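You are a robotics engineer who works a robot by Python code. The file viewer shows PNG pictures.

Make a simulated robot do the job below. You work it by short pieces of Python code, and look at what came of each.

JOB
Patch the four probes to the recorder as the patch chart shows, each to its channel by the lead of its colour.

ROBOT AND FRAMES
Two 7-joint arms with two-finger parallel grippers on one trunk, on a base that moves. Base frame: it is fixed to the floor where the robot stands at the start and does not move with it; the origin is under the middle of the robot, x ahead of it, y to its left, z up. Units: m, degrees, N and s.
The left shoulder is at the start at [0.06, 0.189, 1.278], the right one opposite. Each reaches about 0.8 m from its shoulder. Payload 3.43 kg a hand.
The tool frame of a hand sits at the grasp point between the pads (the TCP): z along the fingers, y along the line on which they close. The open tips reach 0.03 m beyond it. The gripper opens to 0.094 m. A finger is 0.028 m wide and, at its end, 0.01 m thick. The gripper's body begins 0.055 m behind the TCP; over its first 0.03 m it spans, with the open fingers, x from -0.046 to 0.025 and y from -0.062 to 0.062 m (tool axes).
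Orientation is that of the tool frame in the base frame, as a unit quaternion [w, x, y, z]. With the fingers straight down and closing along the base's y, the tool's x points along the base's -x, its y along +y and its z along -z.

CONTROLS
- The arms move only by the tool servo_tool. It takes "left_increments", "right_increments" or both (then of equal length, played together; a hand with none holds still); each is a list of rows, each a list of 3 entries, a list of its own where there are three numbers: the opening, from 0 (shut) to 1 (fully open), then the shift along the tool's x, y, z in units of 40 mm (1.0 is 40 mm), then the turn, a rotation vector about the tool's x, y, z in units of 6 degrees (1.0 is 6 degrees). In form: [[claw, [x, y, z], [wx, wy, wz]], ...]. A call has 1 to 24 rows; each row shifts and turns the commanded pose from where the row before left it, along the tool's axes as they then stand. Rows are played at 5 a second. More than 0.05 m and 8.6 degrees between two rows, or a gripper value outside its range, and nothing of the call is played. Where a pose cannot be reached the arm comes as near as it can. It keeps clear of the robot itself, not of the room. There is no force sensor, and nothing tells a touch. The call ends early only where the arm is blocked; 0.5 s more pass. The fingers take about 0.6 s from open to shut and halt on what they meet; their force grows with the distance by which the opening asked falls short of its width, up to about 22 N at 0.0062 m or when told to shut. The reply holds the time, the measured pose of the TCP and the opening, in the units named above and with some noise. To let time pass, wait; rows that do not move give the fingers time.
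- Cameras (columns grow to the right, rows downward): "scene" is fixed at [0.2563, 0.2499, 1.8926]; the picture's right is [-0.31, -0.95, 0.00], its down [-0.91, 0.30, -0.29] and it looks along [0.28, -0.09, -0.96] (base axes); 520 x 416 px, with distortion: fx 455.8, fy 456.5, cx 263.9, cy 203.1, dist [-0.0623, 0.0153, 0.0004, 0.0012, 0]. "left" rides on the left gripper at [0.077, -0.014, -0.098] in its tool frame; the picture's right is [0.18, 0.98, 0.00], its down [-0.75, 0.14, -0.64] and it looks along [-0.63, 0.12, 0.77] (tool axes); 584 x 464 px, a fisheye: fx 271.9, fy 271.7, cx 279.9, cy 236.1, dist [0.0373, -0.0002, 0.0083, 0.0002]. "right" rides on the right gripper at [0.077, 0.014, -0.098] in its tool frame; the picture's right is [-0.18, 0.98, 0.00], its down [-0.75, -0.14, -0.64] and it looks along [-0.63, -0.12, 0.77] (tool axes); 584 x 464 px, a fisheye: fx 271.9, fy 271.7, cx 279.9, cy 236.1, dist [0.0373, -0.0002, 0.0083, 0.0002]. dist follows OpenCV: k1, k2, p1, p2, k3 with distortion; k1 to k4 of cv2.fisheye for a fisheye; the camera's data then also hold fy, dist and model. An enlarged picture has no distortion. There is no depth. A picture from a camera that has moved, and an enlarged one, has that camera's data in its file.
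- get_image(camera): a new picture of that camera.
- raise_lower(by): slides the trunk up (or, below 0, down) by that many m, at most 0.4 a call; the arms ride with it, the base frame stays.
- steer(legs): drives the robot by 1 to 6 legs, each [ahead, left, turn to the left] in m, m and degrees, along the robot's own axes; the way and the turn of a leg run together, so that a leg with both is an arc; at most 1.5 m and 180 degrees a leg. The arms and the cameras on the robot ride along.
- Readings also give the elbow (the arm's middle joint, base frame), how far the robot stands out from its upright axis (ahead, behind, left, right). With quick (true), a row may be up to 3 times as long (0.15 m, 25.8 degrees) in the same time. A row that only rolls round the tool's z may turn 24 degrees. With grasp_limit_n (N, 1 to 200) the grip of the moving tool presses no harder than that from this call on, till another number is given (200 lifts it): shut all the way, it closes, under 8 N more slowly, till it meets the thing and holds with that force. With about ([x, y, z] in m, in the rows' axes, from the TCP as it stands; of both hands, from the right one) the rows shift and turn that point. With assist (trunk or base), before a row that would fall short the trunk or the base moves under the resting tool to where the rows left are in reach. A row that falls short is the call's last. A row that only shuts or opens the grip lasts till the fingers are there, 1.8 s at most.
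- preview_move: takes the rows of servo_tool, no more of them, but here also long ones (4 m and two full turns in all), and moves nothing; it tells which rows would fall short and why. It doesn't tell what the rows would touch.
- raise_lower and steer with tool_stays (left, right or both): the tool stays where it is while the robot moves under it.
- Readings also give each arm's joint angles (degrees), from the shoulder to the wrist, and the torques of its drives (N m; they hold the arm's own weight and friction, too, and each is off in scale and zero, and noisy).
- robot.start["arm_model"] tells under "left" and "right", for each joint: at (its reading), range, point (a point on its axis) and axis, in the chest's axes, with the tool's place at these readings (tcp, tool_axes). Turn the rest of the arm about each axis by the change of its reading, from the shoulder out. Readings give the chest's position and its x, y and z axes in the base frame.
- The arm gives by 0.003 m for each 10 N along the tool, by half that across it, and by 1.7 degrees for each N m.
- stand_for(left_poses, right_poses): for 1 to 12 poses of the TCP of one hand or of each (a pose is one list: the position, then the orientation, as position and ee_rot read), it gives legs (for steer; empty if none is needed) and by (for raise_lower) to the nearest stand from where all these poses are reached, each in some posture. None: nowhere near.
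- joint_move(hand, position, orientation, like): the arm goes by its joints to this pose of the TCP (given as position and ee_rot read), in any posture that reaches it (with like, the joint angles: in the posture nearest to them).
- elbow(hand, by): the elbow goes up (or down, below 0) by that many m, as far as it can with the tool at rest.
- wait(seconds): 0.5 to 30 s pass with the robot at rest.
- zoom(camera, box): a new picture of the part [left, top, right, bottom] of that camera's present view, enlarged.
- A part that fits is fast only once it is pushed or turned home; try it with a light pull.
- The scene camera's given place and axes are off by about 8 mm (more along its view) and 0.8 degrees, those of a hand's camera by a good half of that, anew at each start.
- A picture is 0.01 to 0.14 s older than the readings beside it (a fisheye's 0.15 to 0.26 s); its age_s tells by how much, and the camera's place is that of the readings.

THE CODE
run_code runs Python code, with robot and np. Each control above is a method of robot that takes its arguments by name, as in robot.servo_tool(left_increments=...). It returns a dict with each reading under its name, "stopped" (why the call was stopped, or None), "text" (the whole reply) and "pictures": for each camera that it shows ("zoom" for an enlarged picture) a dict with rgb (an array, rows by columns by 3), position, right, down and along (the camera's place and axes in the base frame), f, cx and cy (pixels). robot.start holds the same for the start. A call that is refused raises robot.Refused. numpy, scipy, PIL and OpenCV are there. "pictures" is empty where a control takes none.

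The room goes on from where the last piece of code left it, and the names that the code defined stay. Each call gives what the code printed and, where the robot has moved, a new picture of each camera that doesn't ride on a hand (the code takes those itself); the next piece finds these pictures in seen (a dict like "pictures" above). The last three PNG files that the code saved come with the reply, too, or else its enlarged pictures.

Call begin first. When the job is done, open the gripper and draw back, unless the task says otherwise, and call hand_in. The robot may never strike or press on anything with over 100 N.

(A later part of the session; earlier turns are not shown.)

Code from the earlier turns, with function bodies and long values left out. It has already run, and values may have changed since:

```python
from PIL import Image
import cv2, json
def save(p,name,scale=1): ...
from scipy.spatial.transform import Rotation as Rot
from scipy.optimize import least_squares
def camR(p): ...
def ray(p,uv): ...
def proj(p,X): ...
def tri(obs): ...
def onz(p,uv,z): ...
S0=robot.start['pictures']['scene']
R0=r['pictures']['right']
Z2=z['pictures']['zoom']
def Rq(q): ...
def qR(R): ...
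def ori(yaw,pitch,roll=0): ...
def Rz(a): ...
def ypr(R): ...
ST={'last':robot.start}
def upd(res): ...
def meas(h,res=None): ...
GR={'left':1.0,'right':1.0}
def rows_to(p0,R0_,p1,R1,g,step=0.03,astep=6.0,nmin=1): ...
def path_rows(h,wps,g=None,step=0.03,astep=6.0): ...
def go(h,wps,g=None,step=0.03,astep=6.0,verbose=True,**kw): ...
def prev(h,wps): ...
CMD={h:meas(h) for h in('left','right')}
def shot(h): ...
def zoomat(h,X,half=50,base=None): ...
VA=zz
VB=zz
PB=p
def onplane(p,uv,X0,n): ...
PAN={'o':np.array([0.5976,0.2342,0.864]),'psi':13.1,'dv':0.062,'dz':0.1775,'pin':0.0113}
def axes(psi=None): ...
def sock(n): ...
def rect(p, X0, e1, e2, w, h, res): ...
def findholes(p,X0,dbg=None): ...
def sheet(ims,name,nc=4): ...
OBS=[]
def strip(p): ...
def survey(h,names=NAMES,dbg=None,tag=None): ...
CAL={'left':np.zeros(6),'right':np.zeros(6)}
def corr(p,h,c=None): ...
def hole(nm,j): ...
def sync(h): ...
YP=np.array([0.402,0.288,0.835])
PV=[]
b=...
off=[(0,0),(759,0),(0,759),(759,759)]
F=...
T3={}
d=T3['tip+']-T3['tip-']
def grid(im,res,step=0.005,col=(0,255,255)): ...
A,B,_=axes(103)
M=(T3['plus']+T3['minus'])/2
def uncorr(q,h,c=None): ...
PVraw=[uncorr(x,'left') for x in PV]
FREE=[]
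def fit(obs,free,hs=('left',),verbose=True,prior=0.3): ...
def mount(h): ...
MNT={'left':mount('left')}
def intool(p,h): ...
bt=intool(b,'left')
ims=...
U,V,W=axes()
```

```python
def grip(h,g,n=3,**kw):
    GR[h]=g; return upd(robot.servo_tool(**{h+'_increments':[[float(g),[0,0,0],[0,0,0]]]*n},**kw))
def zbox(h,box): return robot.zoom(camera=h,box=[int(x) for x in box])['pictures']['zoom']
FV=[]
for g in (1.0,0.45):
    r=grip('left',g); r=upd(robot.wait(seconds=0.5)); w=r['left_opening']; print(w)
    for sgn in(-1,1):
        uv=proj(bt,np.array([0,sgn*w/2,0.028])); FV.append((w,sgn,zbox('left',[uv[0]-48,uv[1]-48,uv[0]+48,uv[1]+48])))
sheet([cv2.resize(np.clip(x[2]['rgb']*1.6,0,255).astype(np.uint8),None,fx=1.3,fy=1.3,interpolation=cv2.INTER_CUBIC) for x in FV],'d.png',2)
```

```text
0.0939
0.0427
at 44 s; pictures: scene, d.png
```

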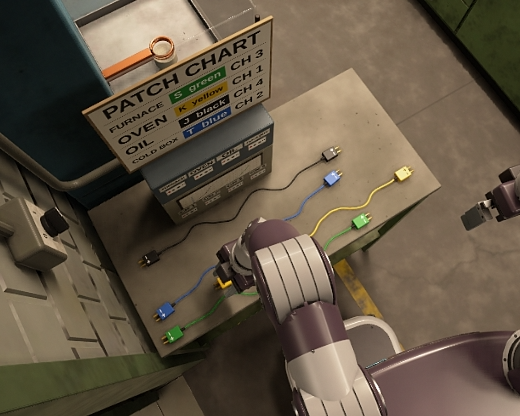

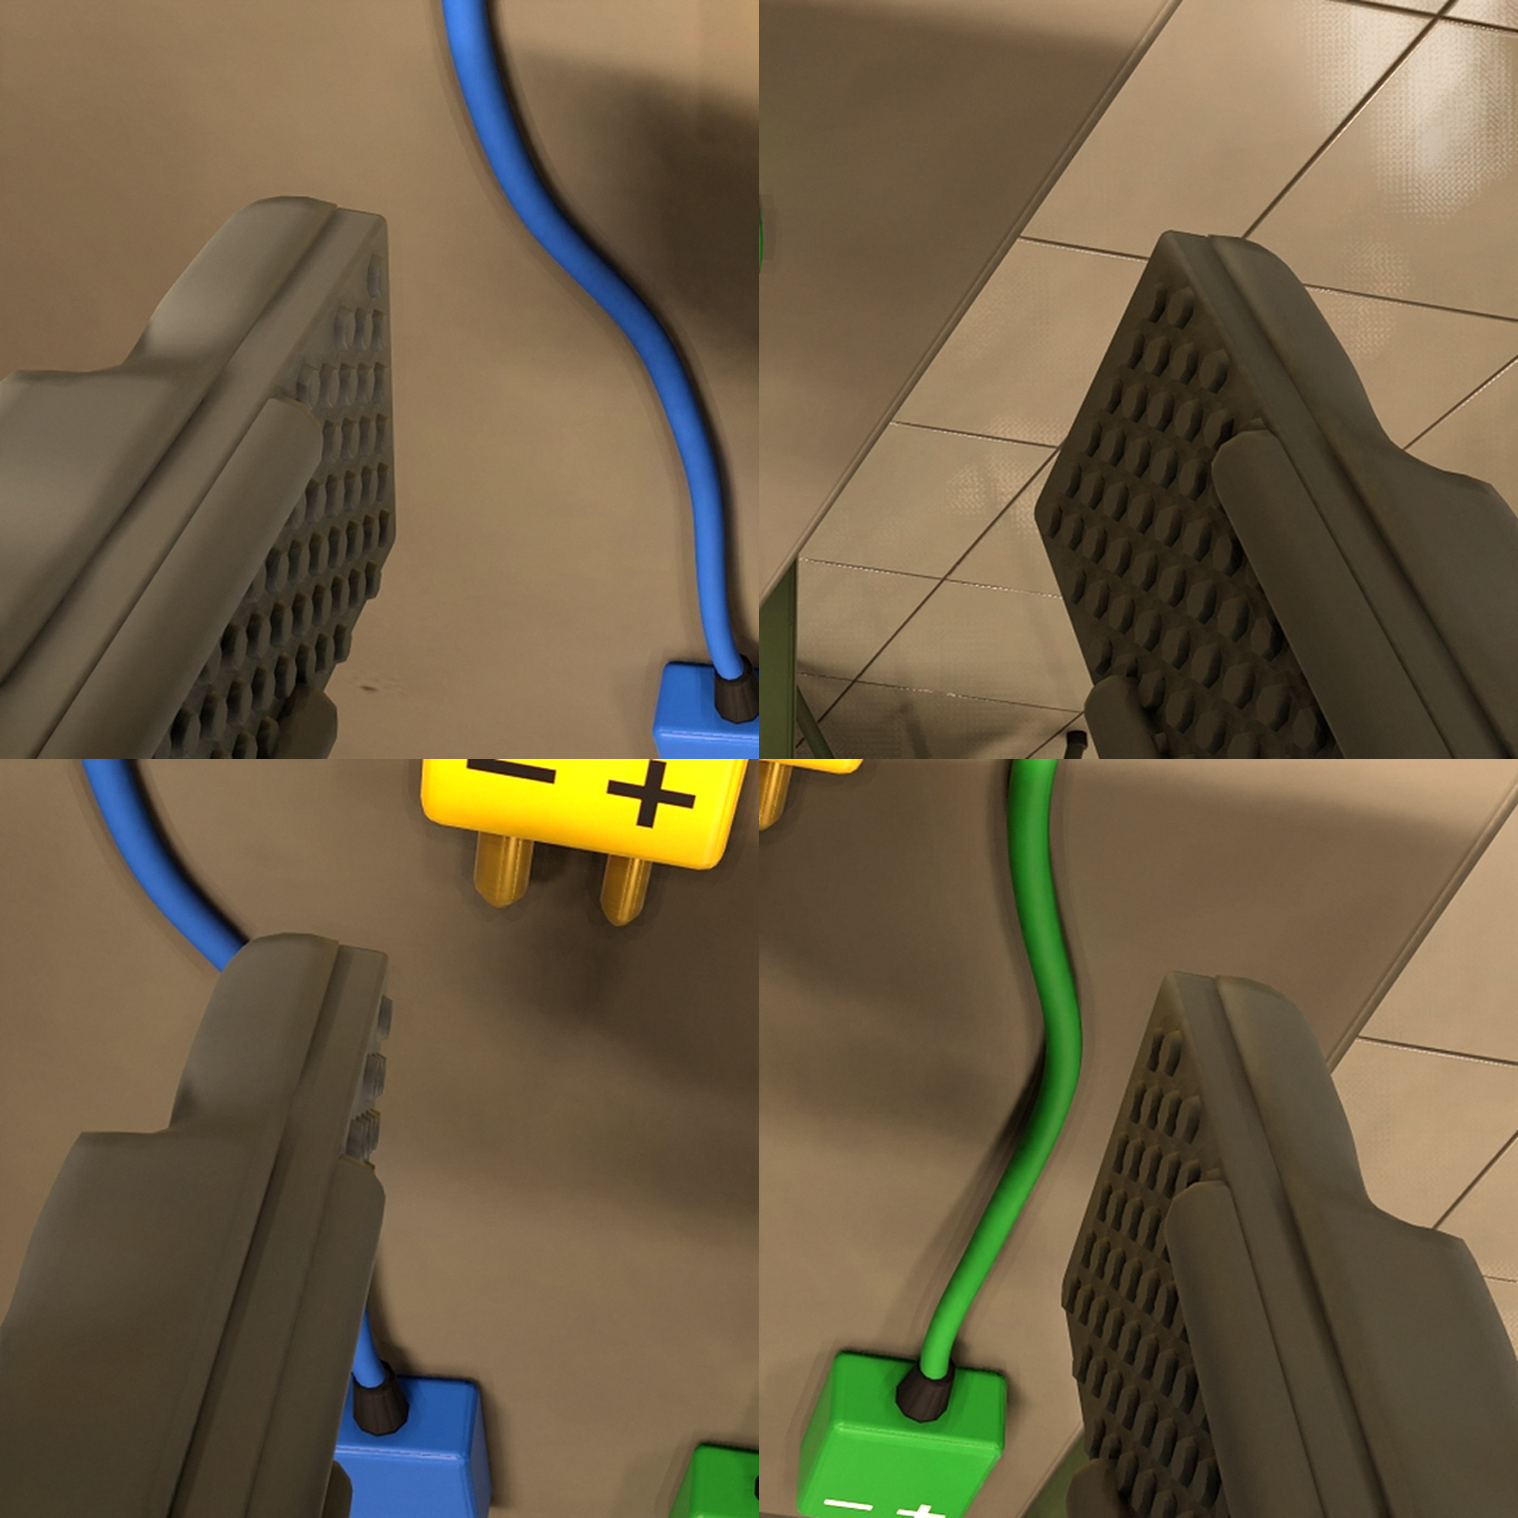

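```python
def shifted(i):
    w,sgn,z_=FV[i]; q=intool(z_,'left'); q['position']=q['position']-np.array([0,sgn*w/2,0]); return q
def px(i,uv): return (np.array(uv)-off[i]+0.5)/1.3-0.5
print('-y near',tri([(shifted(0),px(0,(387,216))),(shifted(2),px(2,(388,953)))]))
print('+y near',tri([(shifted(1),px(1,(1165,230))),(shifted(3),px(3,(1171,970)))]))
print('+y far',tri([(shifted(1),px(1,(1034,516))),(shifted(3),px(3,(1063,1275)))]))
print('-y far on plane',[onplane(shifted(0),px(0,(397,532)),np.array([0,y,0]),np.array([0,1,0])) for y in(-0.002,-0.003,-0.004)])
for o in OBS[::8]:
    pt,Rt=o['tcp']; print(o['tag'],Rt.T@(o['p']['position']-pt))
R_=robot.start; print(Rq(R_['right_ee_rot']).T@(R0['position']-np.array(R_['right_position'])))
```

```text
-y near (array([ 0.0139, -0.0024,  0.0309]), [0.0, 0.0])
+y near (array([ 0.0135, -0.0002,  0.0316]), [0.0, 0.0])
+y far (array([-0.0121, -0.0014,  0.0293]), [0.0006, 0.0006])
-y far on plane [array([-0.012 , -0.002 ,  0.0297]), array([-0.0146, -0.003 ,  0.0334]), array([-0.0171, -0.004 ,  0.0372])]
a [ 0.0767 -0.0159 -0.0989]
a [ 0.0767 -0.0159 -0.0989]
b [ 0.0772 -0.0156 -0.0962]
c [ 0.0771 -0.0168 -0.098 ]
c [ 0.0771 -0.0168 -0.098 ]
g [ 0.0759 -0.0162 -0.0977]
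g [ 0.0759 -0.0162 -0.0977]
h [ 0.0772 -0.0153 -0.0966]
d [ 0.078  -0.0148 -0.0991]
f [ 0.0766 -0.0184 -0.0964]
[ 0.075   0.014  -0.0984]
at 44 s; pictures: none, as the robot has not moved
```

```python
print('switch knob',tri([(S0,(54,221)),(corr(PB,'left'),(510,435))]))
_q=intool(b,'left'); MT={'left':_q['position']-np.array([0,-0.0013,0.001])}; MR={'left':camR(_q)}
print(MT,MR)
def toolpose(praw,h):
    q=corr(praw,h); R=camR(q)@MR[h].T; return q['position']-R@MT[h],R
def camtool(p,h):
    q=dict(p); q['position']=MT[h]; q['right'],q['down'],q['along']=MR[h].T; return q
def est(h):
    b=shot(h); CMD[h]=toolpose(b,h); return b
ZT=0.8206; ZTOP=0.8338
def marks_T():
    T=np.zeros((130,230),np.float32); cx,cy=115,65
    T[cy-7:cy+7,cx-57-35:cx-57+35]=1;T[cy-35:cy+35,cx-57-7:cx-57+7]=1;T[cy-7:cy+7,cx+57-35:cx+57+35]=1
    return cv2.GaussianBlur(T,(0,0),2)
def findplug(q,X0,yaw0,dark=False,span=25,size=700):
    # marks on a plug that lies flat; returns front-face centre (pin height) and yaw
    A,B,_=axes(yaw0); X0=np.array([X0[0],X0[1],ZTOP]); im=rect(q,X0,-B,-A,size,size,1e-4)
    g=im.astype(np.float32); g=-g[...,0] if dark else g.min(2)
    T=marks_T(); c=(size-1)/2
    def sc(an):
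        M=cv2.getRotationMatrix2D((c,c),-an,1); gg=cv2.warpAffine(g,M,(size,size),borderMode=cv2.BORDER_REPLICATE)
        m=cv2.matchTemplate(gg,T,cv2.TM_CCOEFF_NORMED); _,s,_,loc=cv2.minMaxLoc(m); return s,an,loc
    best=max(sc(an) for an in np.arange(-span,span+1,3.)); best=max(sc(an) for an in best[1]+np.arange(-2,2.1,0.25))
    s,an,loc=best; A,B,_=axes(yaw0+an)
    Mk=X0-B*(loc[0]+114.5-c)*1e-4-A*(loc[1]+64.5-c)*1e-4
    return Mk+A*0.0082-np.array([0,0,0.0066]),yaw0+an,s
for x in PVraw: print(findplug(corr(x,'left'),YP,100,dark=True))
b=est('left'); print(CMD['left'][0],ypr(CMD['left'][1]),meas('left')[0])
```

```text
switch knob (array([0.5025, 0.4927, 1.2551]), [0.0102, 0.0102])
{'left': array([ 0.0737, -0.014 , -0.0977])} {'left': array([[ 0.1796, -0.7515, -0.6349],
       [ 0.9837,  0.1424,  0.1097],
       [ 0.0079, -0.6442,  0.7648]])}
(array([0.4057, 0.3035, 0.8272]), np.float64(102.75), 0.9807323813438416)
(array([0.4042, 0.303 , 0.8272]), np.float64(103.0), 0.9737348556518555)
(array([0.4046, 0.3028, 0.8272]), np.float64(102.75), 0.9819230437278748)
(array([0.405 , 0.3038, 0.8272]), np.float64(103.0), 0.9697989821434021)
[0.3995 0.2797 0.8991] [102.6441  24.9977   0.1467] [0.3999 0.2805 0.8995]
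at 44 s; pictures: none, as the robot has not moved
```

```python
TH=25.
def grasp_pose(P,yaw,up=0.0,fwd=0.0285,clear=0.0015):
    A,B,W=axes(yaw); th=np.radians(TH)
    return np.array([*(P-A*fwd)[:2],ZT+clear+0.03*np.cos(th)+0.014*np.sin(th)+up]),ori(yaw,TH)
def look_plug(h,X,yaw,dark=False,name='d.png',span=25):
    upd(robot.wait(seconds=0.5)); b=est(h); q=corr(zoomat(h,np.array([X[0],X[1],ZTOP]),60,corr(b,h)),h)
    P,yw,s=findplug(q,X,yaw,dark,span); print('plug',P,yw,round(s,3))
    A,B,_=axes(yw); o=np.array([P[0],P[1],ZTOP])-A*0.015
    i1=grid(rect(q,o,-B,-A,500,700,1e-4),1e-4); o[2]=ZT+0.003
    i2=rect(corr(b,h),o,-B,-A,700,700,2.5e-4)
    for s_ in(-1,1):
        cv2.rectangle(i2,(int(350+s_*0.018/2.5e-4),int(350+0.0135/2.5e-4)),(int(350+s_*0.028/2.5e-4),int(350-0.012/2.5e-4)),(255,0,255),1)
    Image.fromarray(np.hstack([i1,grid(i2,2.5e-4,0.01)])).save(name); return P,yw,b
go('left',[([0.42,0.31,0.92],None),grasp_pose(np.array([0.501,0.457,0]),103,up=0.05)],g=0.40)
P,yw,b=look_plug('left',[0.503,0.448],103); save(b,'l.png',1.5); print(ST['last']['left_joint angles'])
```

```text
left at [0.5083 0.4301 0.9065] err mm [0.9 0.9 1.3] ypr [102.83  24.92   0.08] aerr [-0.1   0.06 -0.17] open 0.0376 t 45.8
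plug [0.5083 0.4562 0.8272] 103.25 0.96
[18.6, 56.3, 15.5, 69.0, -38.0, 43.0, 113.3]
at 46 s; pictures: scene, d.png, l.png
```

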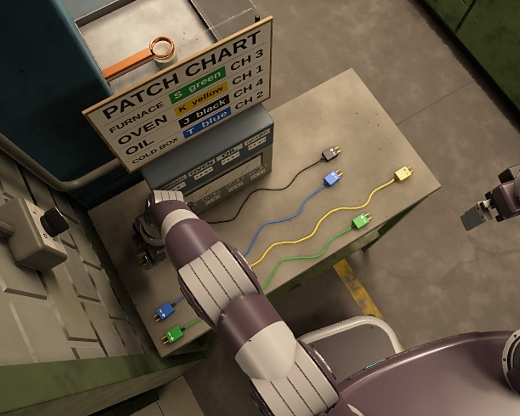

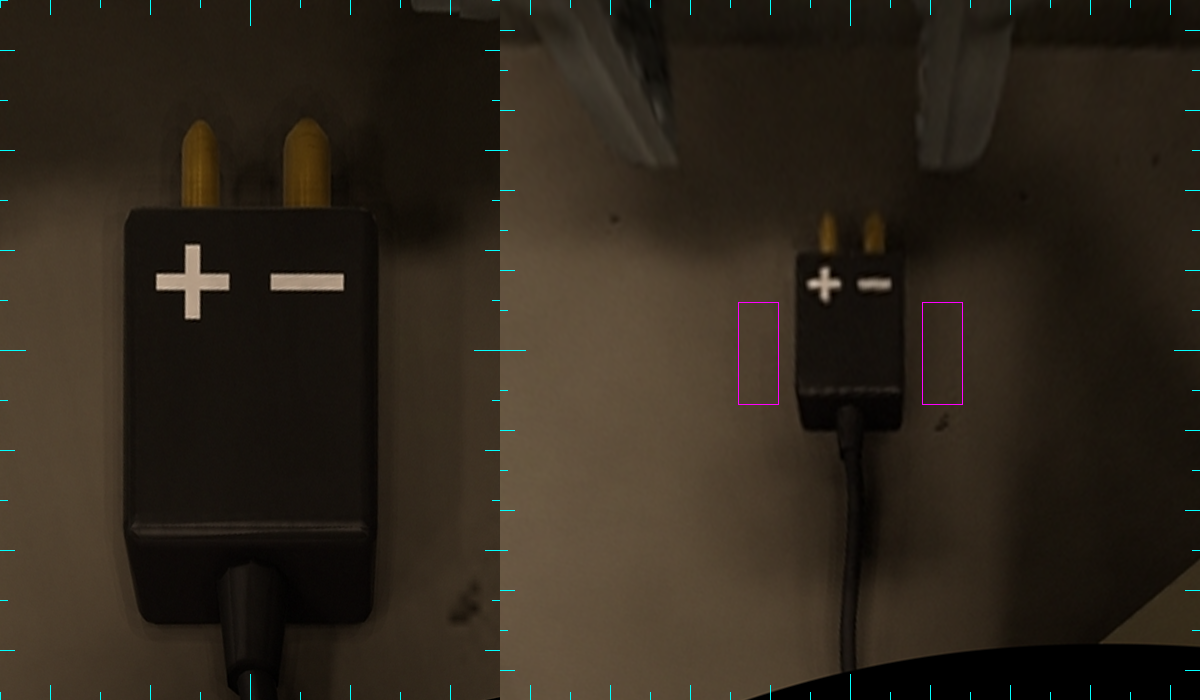

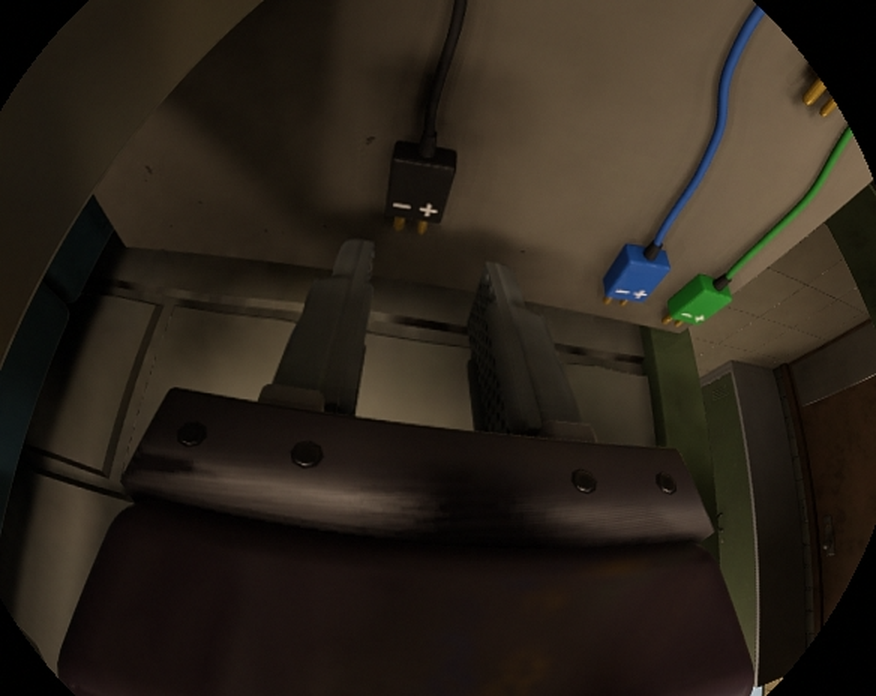

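```python
z1=zbox('scene',[110,150,230,270]); save(z1,'z1.png',2)
z2=zbox('scene',[135,100,295,228])
Image.fromarray(np.hstack([Z2['rgb'],z2['rgb']])).save('z2.png')
for nm in ['CH3','CH4','OIL','COLD']:
    def cross(zp):
        im=rect(zp,sock(nm),-V,-W,900,700,1e-4).astype(float); m=np.clip(im[...,0]-1.8*im[...,1]-5,0,None); yy,xx=np.mgrid[:700,:900]; return np.array([(m*xx).sum(),(m*yy).sum()])/m.sum()/10
    print(nm,cross(Z2),cross(z2))
rr=shot('right'); save(rr,'r.png',1.5)
print(ST['last']['text'])
```

```text
CH3 [59.4695  9.6353] [60.8784  9.6499]
CH4 [27.629  9.651] [27.545   9.6522]
OIL [58.1999 12.7608] [55.0081 12.7559]
COLD [26.9947 12.8509] [27.0267 12.8589]
clock: 46.3
left_position: [0.5085, 0.43, 0.9062]
left_ee_rot: [-0.136, 0.763, -0.609, -0.169]
left_opening: 0.0376
left_joint angles: [18.6, 56.3, 15.5, 69.0, -38.0, 43.0, 113.3]
left_joint torques: [0.13, -16.51, -9.3, -3.78, -0.23, 0.17, -0.02]
left_elbow: [0.3375, 0.2829, 1.2795]
right_position: [0.3273, -0.1997, 1.1501]
right_ee_rot: [-0.001, 0.0, 1.0, -0.001]
right_opening: 0.0941
right_joint angles: [2.5, -3.4, 5.3, 125.3, -0.1, 52.8, -2.5]
right_joint torques: [-0.6, -6.05, -5.41, -4.56, 0.01, 0.01, 0.13]
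right_elbow: [0.0936, -0.1882, 1.4931]
trunk travel left (down, up): [-0.749, 0.241]
robot x, y, heading: [0.0019, -0.0016, -0.3]
stands out: [0.576, 0.23, 0.461, 0.262]
chest position: [0.0017, 0.0005, 1.174]
chest axes: [[1.0, 0.0, -0.0016], [0.0, 1.0, -0.0005], [0.0016, 0.0005, 1.0]]
at 46 s; pictures: z1.png, z2.png, r.png
```

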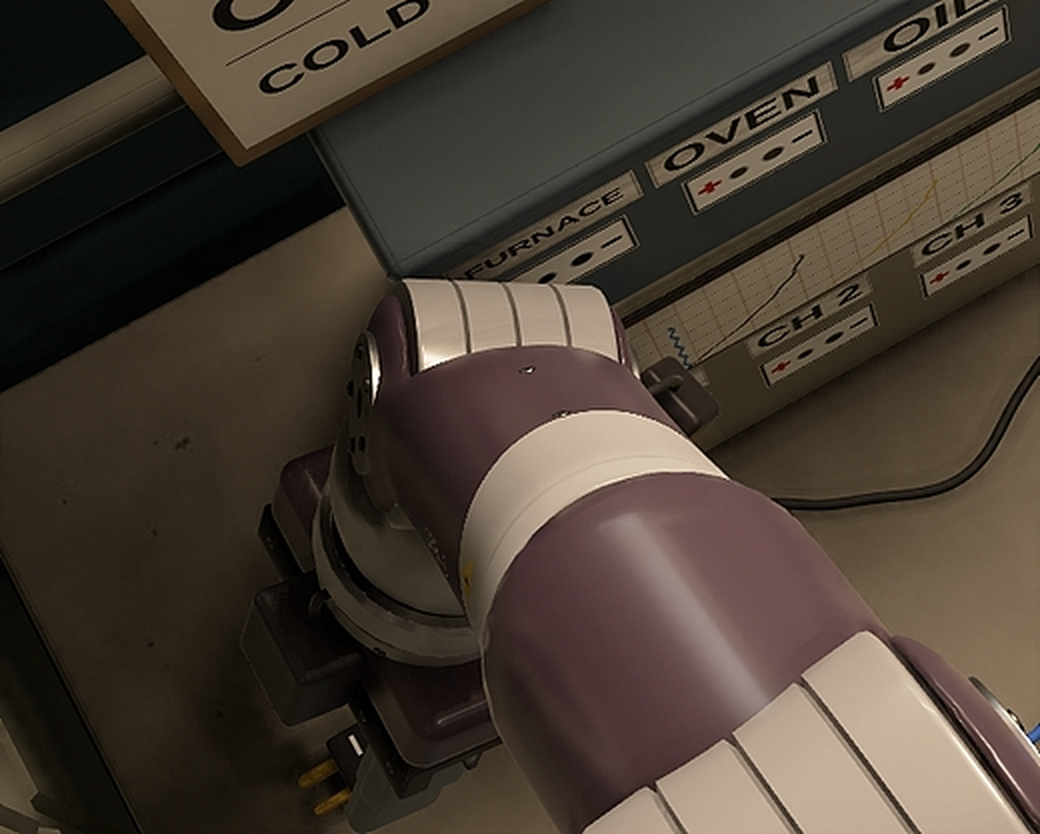

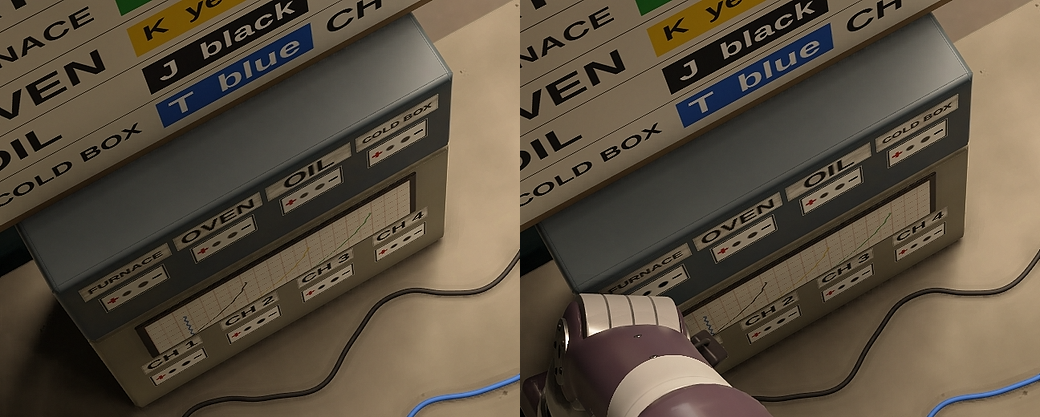

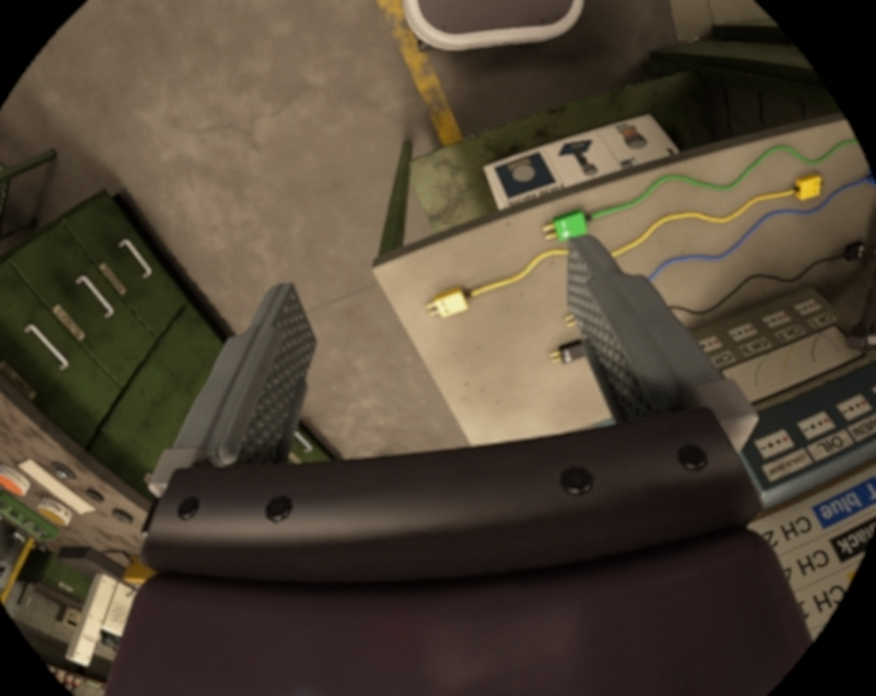

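```python
U,V,W=axes()
def uvw(X): d=np.asarray(X)-PAN['o']; return np.array([d@U,d@V,np.asarray(X)[...,2]]).T
def xyz(u,v,z): X=PAN['o']+U*u+V*v; X=X.copy(); X[2]=z; return X
PSI=PAN['psi']
Pk=P.copy(); print(uvw(Pk))
p0=CMD['left'][0]
go('left',[(p0-U*0.05,None)],step=0.015)
A,B,_=axes(103.25); ctr=Pk-A*0.017
go('left',[(np.array([*(ctr-U*0.05)[:2],0.90]),ori(95,0))],g=0.47)
go('left',[(np.array([*ctr[:2],0.90]),ori(95,0))],step=0.015)
b=est('left'); save(b,'l.png',1.5); z1=zbox('scene',[110,150,230,270]); save(z1,'z1.png',2); print(uvw(corr(b,'left')['position']))
```

```text
[-0.0403  0.2396  0.8272]
left at [0.4595 0.4189 0.9058] err mm [0.3 1.4 0.7] ypr [102.77  24.97  -0.17] aerr [-0.01 -0.13 -0.02] open 0.0376 t 47.5
left at [0.464  0.4308 0.9   ] err mm [0.6 2.2 0. ] ypr [95.19 -0.25 -0.07] aerr [-0.24 -0.09  0.19] open 0.0448 t 49.1
left at [0.5115 0.4412 0.9001] err mm [-0.7  1.5  0.1] ypr [95.27 -0.08 -0.08] aerr [-0.08 -0.08  0.27] open 0.0448 t 50.4
[-0.035   0.1478  0.9968]
at 50 s; pictures: scene, l.png, z1.png
```

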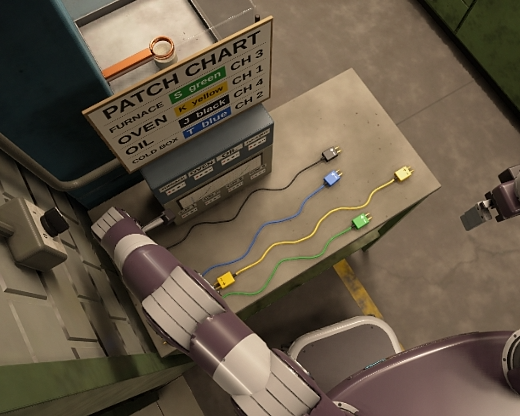

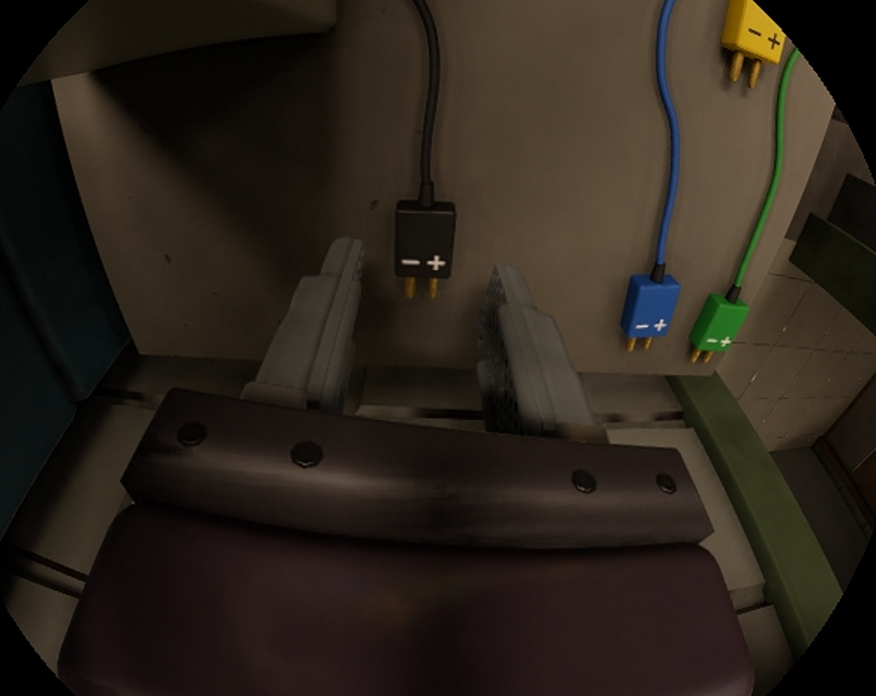

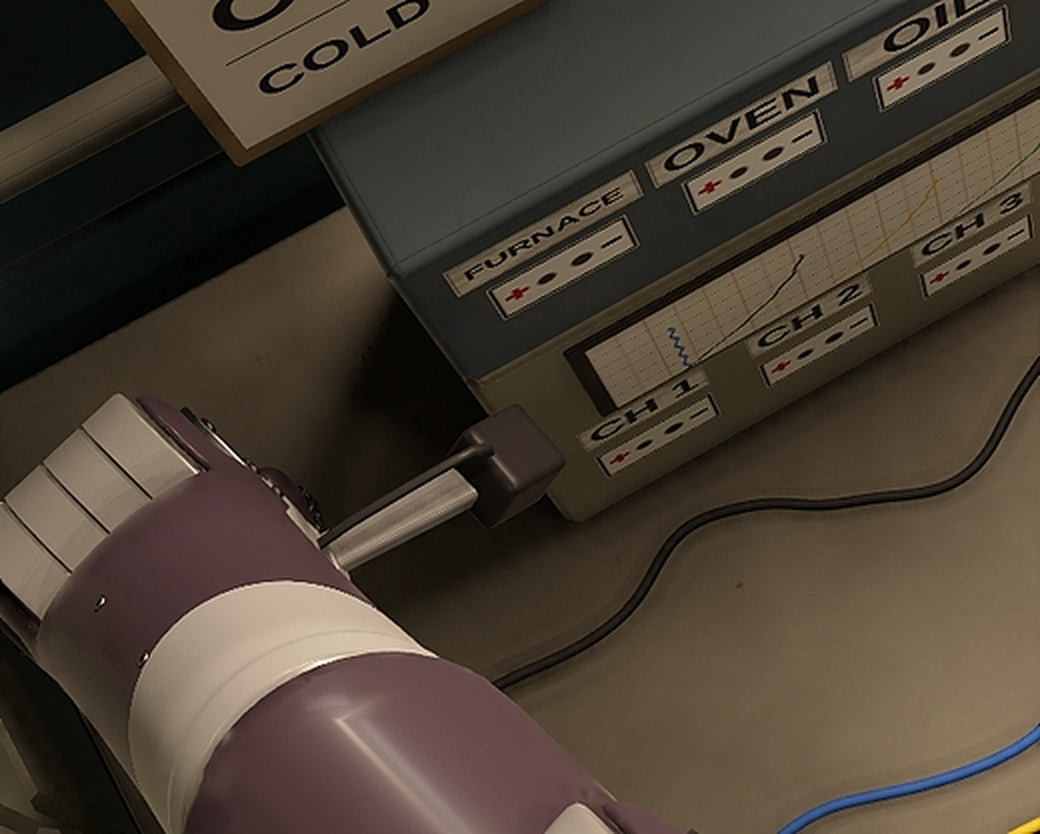

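```python
go('left',[(np.array([*ctr[:2],0.8535]),ori(95,0))],step=0.012)
r=grip('left',0.0,5); print(r['left_opening'])
b=est('left'); i1=b['rgb']
p0=CMD['left'][0]
go('left',[(p0+W*0.012,None),(xyz(-0.078,0.185,0.8655),ori(80,0))],step=0.012,astep=4)
b=est('left'); i2=b['rgb']
Image.fromarray(np.hstack([i1,i2])).save('l.png')
```

```text
left at [0.5106 0.4414 0.8543] err mm [-1.6  1.7  0.8] ypr [94.78 -0.16  0.17] aerr [-0.17  0.15 -0.22] open 0.0448 t 51.9
0.0252
left at [0.4844 0.3963 0.8648] err mm [ 0.8  1.7 -0.7] ypr [80.02 -0.4  -0.12] aerr [-0.41 -0.05  0.02] open 0.0252 t 55.1
at 55 s; pictures: scene, l.png
```

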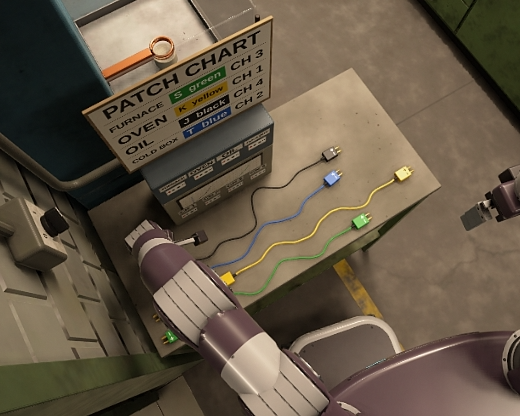

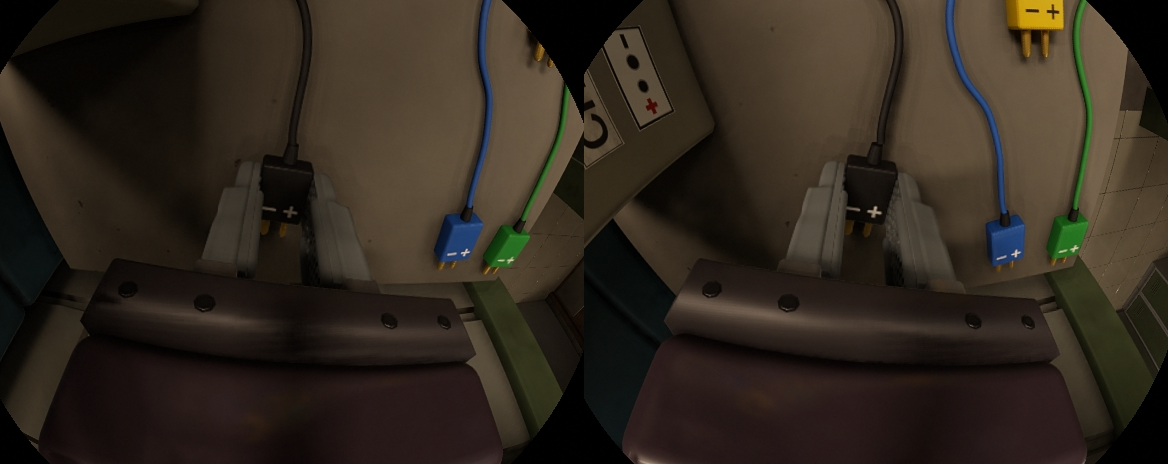

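```python
p0=CMD['left'][0]
go('left',[(np.array([*p0[:2],0.8540]),None)],step=0.006)
grip('left',0.42,3)
A,B,_=axes(80); Pg=p0+A*0.017
go('left',[(p0+W*0.03,None),grasp_pose(Pg,80,up=0.04)])
P,yw,b=look_plug('left',Pg-A*0.008,80); print(uvw(P))
```

```text
left at [0.4845 0.3947 0.8545] err mm [0.1 0.4 0.5] ypr [80.02 -0.32 -0.03] aerr [ 0.13  0.12 -0.04] open 0.0252 t 56.0
left at [0.4819 0.3839 0.896 ] err mm [-0.5  0.9  0.8] ypr [79.96 25.24  0.09] aerr [ 0.26  0.04 -0.04] open 0.0399 t 58.7
plug [0.4883 0.4087 0.8272] 79.5 0.957
[-0.0703  0.1978  0.8272]
at 59 s; pictures: scene, d.png
```

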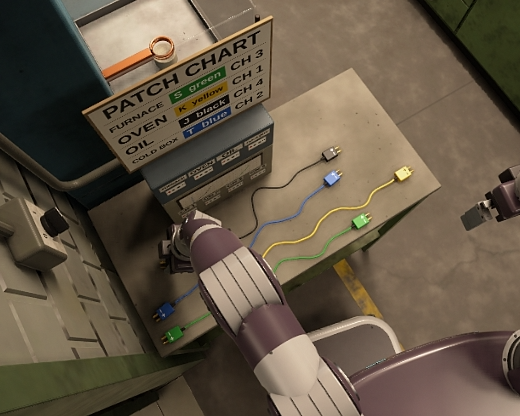

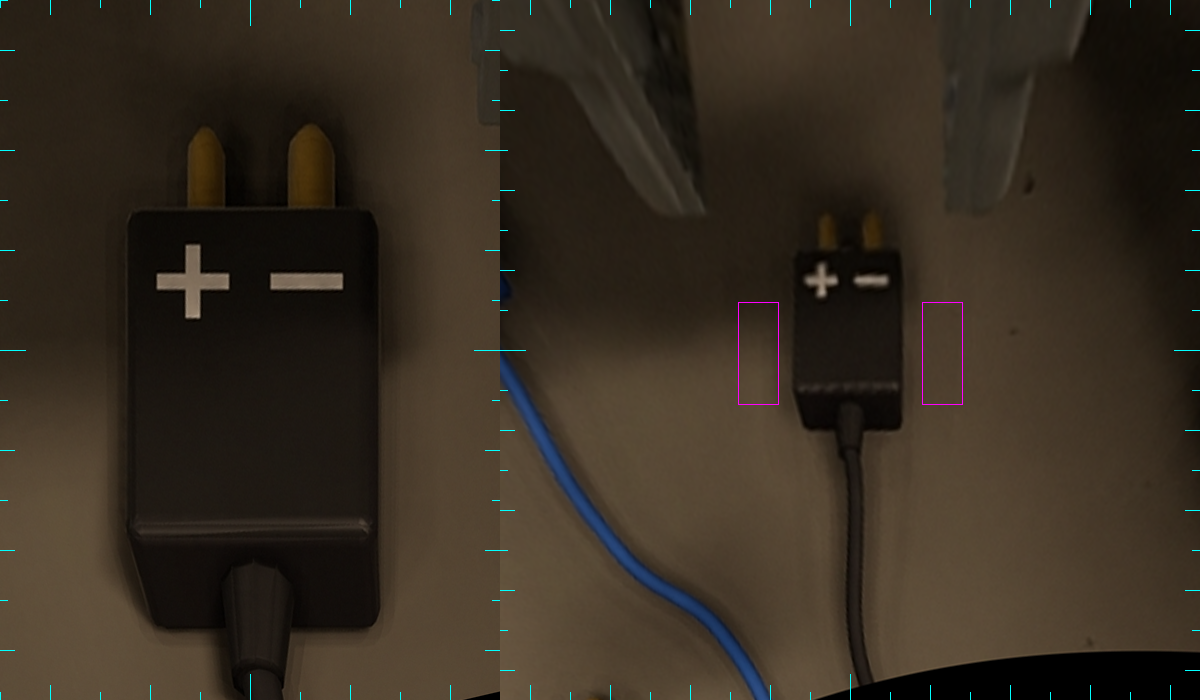

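```python
def plugframe(P,yaw): A,B,W_=axes(yaw); return np.array(P),np.array([A,B,W_]).T
def draw_plug(im,q,Pp,Rp,col=(0,255,255),s=1.0):
    def pt(x): return tuple(int(round(v*16)) for v in (proj(q,Pp+Rp@np.array(x))+0.5)*s-0.5)
    a0,bw,ch=-0.0333,0.0127,0.0065
    for c in(ch,):
        cs=[(0,bw,c),(0,-bw,c),(a0,-bw,c),(a0,bw,c)]
        for i in range(4): cv2.line(im,pt(cs[i]),pt(cs[(i+1)%4]),col,1,cv2.LINE_AA,4)
    for x,y in [((a0,bw,ch),(a0,bw,-ch)),((a0,-bw,ch),(a0,-bw,-ch)),((a0,bw,-ch),(a0,-bw,-ch))]: cv2.line(im,pt(x),pt(y),col,1,cv2.LINE_AA,4)
    for x in [(-0.0082,0.0057,0.0066),(-0.0082,-0.0057,0.0066),(0.0148,0.0056,0),(0.0148,-0.0056,0)]: cv2.circle(im,pt(x),40,(255,0,255),-1,cv2.LINE_AA,4)
    return im
def big(q,s=1.5,gain=1.0): return cv2.resize(np.clip(q['rgb']*gain,0,255).astype(np.uint8),None,fx=s,fy=s,interpolation=cv2.INTER_CUBIC)
HB={}
def handzoom(h):
    if h not in HB:
        uv=proj(camtool(shot(h),h),np.array([-0.004,0,0.032])); HB[h]=[uv[0]-48,uv[1]-48,uv[0]+48,uv[1]+48]
    return zbox(h,HB[h])
def pick(h,P,yw,dark=False,g0=None):
    go(h,[grasp_pose(P,yw,up=0.008)],step=0.012); upd(robot.wait(seconds=0.5)); est(h)
    z_=handzoom(h); P2,yw2,s=findplug(corr(z_,h),P,yw,dark,6,500); print('again',P2,yw2,round(s,3))
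    if s>0.85: P,yw=P2,yw2
    go(h,[grasp_pose(P,yw)],step=0.004); upd(robot.wait(seconds=0.5)); est(h); print('tcp',CMD[h][0],ypr(CMD[h][1]))
    r=grip(h,0.0,5); upd(robot.wait(seconds=0.5)); print('opening',r[h+'_opening']); est(h)
    z0=handzoom(h); P2,yw2,s=findplug(corr(z0,h),P,yw,dark,6,500); print('gripped',P2,yw2,round(s,3))
    Pp,Rp=plugframe(P2,yw2); pt,Rt=toolpose(z0,h); IH[h]=(Rt.T@(Pp-pt),Rt.T@Rp); print('in hand',IH[h])
    go(h,[(CMD[h][0]+W*0.02,None)],step=0.007); upd(robot.wait(seconds=0.5)); z1=handzoom(h)
    Image.fromarray(np.hstack([draw_plug(big(x,1.4,1.5),camtool(x,h),*IH[h],s=1.4) for x in(z0,z1)])).save('d.png')
    return z0,z1
IH={}
z0,z1=pick('left',P,yw)
```

```text
left at [0.4832 0.3834 0.8634] err mm [0.1 2.7 0.2] ypr [79.5  25.15  0.26] aerr [0.19 0.23 0.  ] open 0.0399 t 60.3
again [0.4875 0.4106 0.8272] 79.75 0.964
left at [0.4826 0.3821 0.8565] err mm [ 0.2 -0.5  1.3] ypr [79.5  24.93 -0.17] aerr [-0.1  -0.16 -0.25] open 0.0399 t 61.8
tcp [0.4832 0.3811 0.8555] [79.5157 24.9938 -0.233 ]
opening 0.0249
gripped [0.4886 0.4093 0.8272] 79.5 0.758
in hand (array([-0.0145, -0.0003,  0.0378]), array([[-0.9066, -0.0016, -0.4219],
       [-0.0003,  1.    , -0.0031],
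       [ 0.4219, -0.0027, -0.9066]]))
left at [0.4814 0.3803 0.8753] err mm [-1.5 -0.4 -0. ] ypr [79.41 24.95 -0.15] aerr [-0.    0.03 -0.11] open 0.0249 t 65.3
at 66 s; pictures: scene, d.png
```

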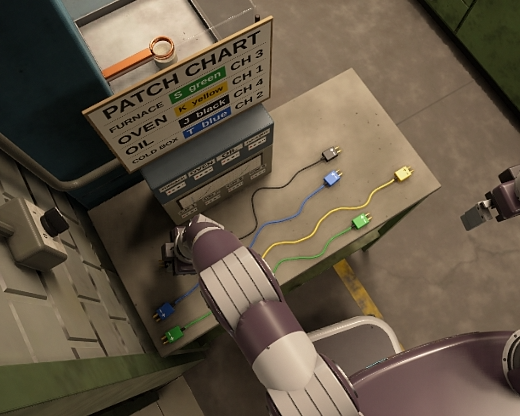

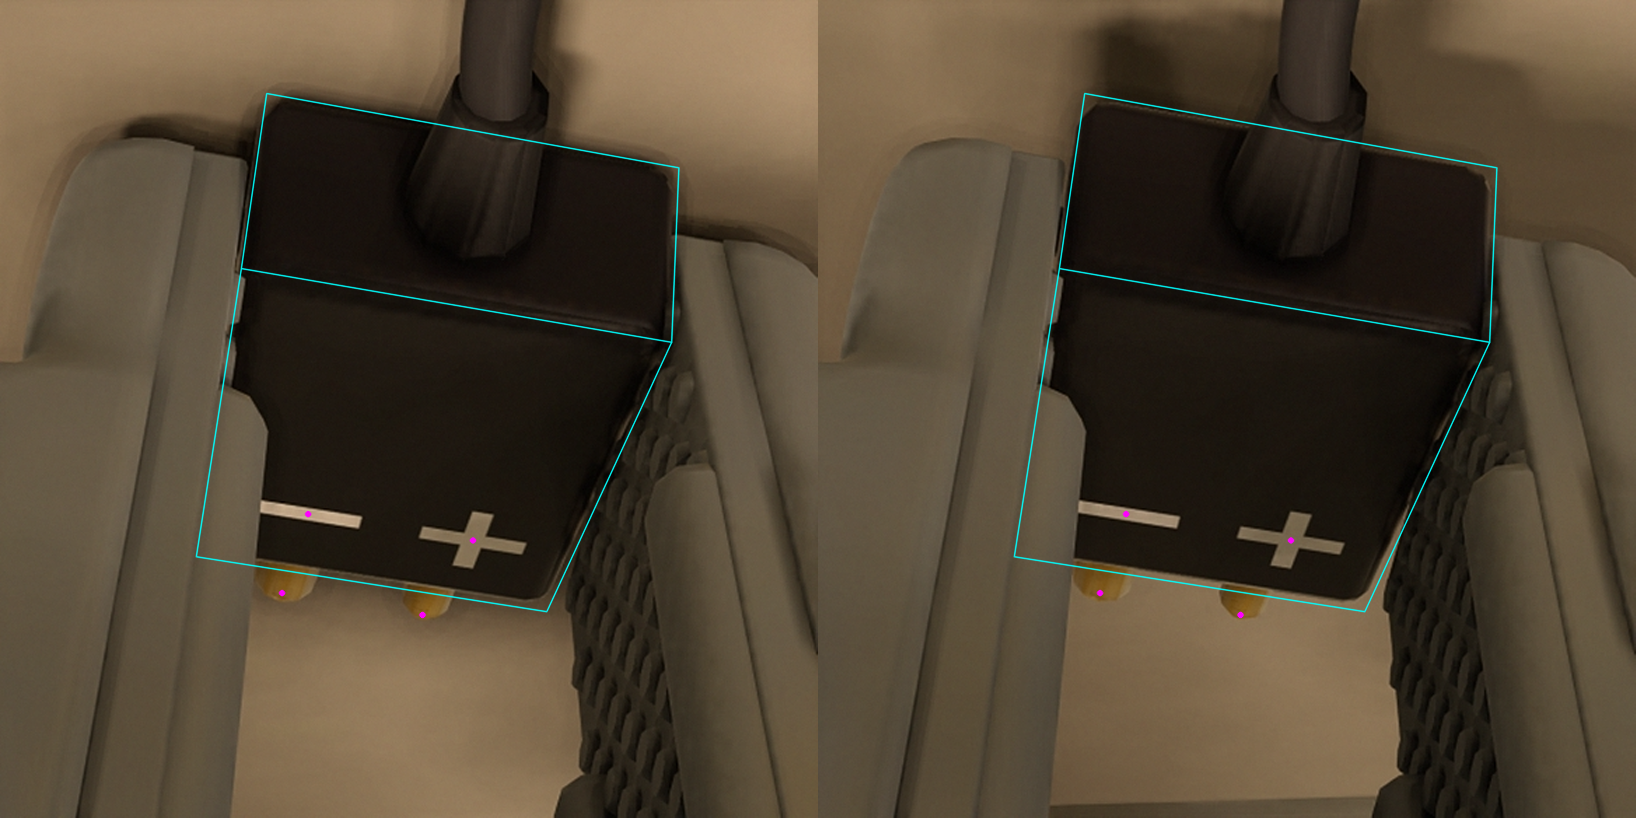

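```python
def tool_for(h,P,Rp):
    t,Ri=IH[h]; R=Rp@Ri.T; return np.array(P)-R@t,R
def at_plug(h,u,v,z,yaw=None): return tool_for(h,*plugframe(xyz(u,v,z),PSI if yaw is None else yaw))
def before(h,nm,gap): return tool_for(h,*plugframe(sock(nm)-U*gap,PSI))
print(uvw(sock('CH4')))
go('left',[at_plug('left',-0.06,0.13,0.87,55),at_plug('left',-0.05,0.03,0.875,PSI+10),before('left','CH4',0.05)],step=0.015,astep=4)
b=est('left'); save(b,'l.png',1.5); print(ST['last']['left_joint angles'])
print(prev('right',[([0.45,-0.15,1.05],ori(PSI+30,15)),(xyz(-0.07,-0.25,0.93),ori(PSI+70,25))]))
```

```text
[ 0.     -0.0932  0.8633]
left at [0.5441 0.124  0.892 ] err mm [-0.   0.6  0.5] ypr [13.24 24.97 -0.23] aerr [-0.05 -0.02  0.4 ] open 0.0249 t 71.4
[-11.8, 40.4, 31.8, 83.8, -85.4, 10.2, 108.4]
every row is in reach
at 71 s; pictures: scene, l.png
```

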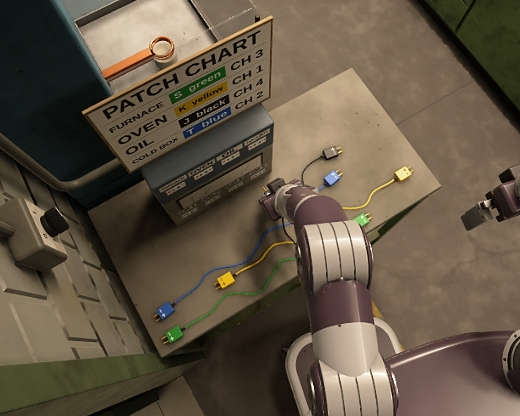

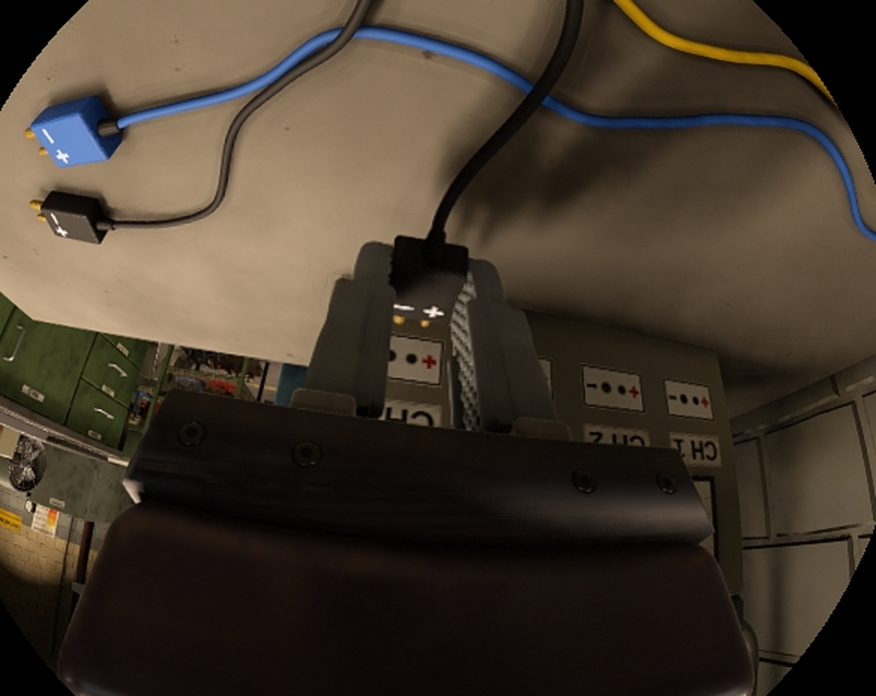

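```python
sync('right')
wp=[([0.45,-0.17,1.05],ori(PSI+30,20)),(xyz(-0.06,-0.24,0.92),ori(PSI+72,38))]
print(prev('right',wp))
go('right',wp)
upd(robot.wait(seconds=0.5)); br=shot('right'); save(br,'r.png',1.5)
zr=zoomat('right',sock('CH4')-U*0.02,48,br); save(zr,'z1.png',1.5); print(ST['last']['right_joint angles'])
```

```text
every row is in reach
right at [ 0.596  -0.0131  0.9228] err mm [0.6 2.7 2.8] ypr [84.84 38.04 -0.28] aerr [ 0.01 -0.28  0.02] open 0.0941 t 75.4
[-5.4, 62.3, 16.5, 54.3, 50.9, 51.3, -114.2]
at 76 s; pictures: scene, r.png, z1.png
```

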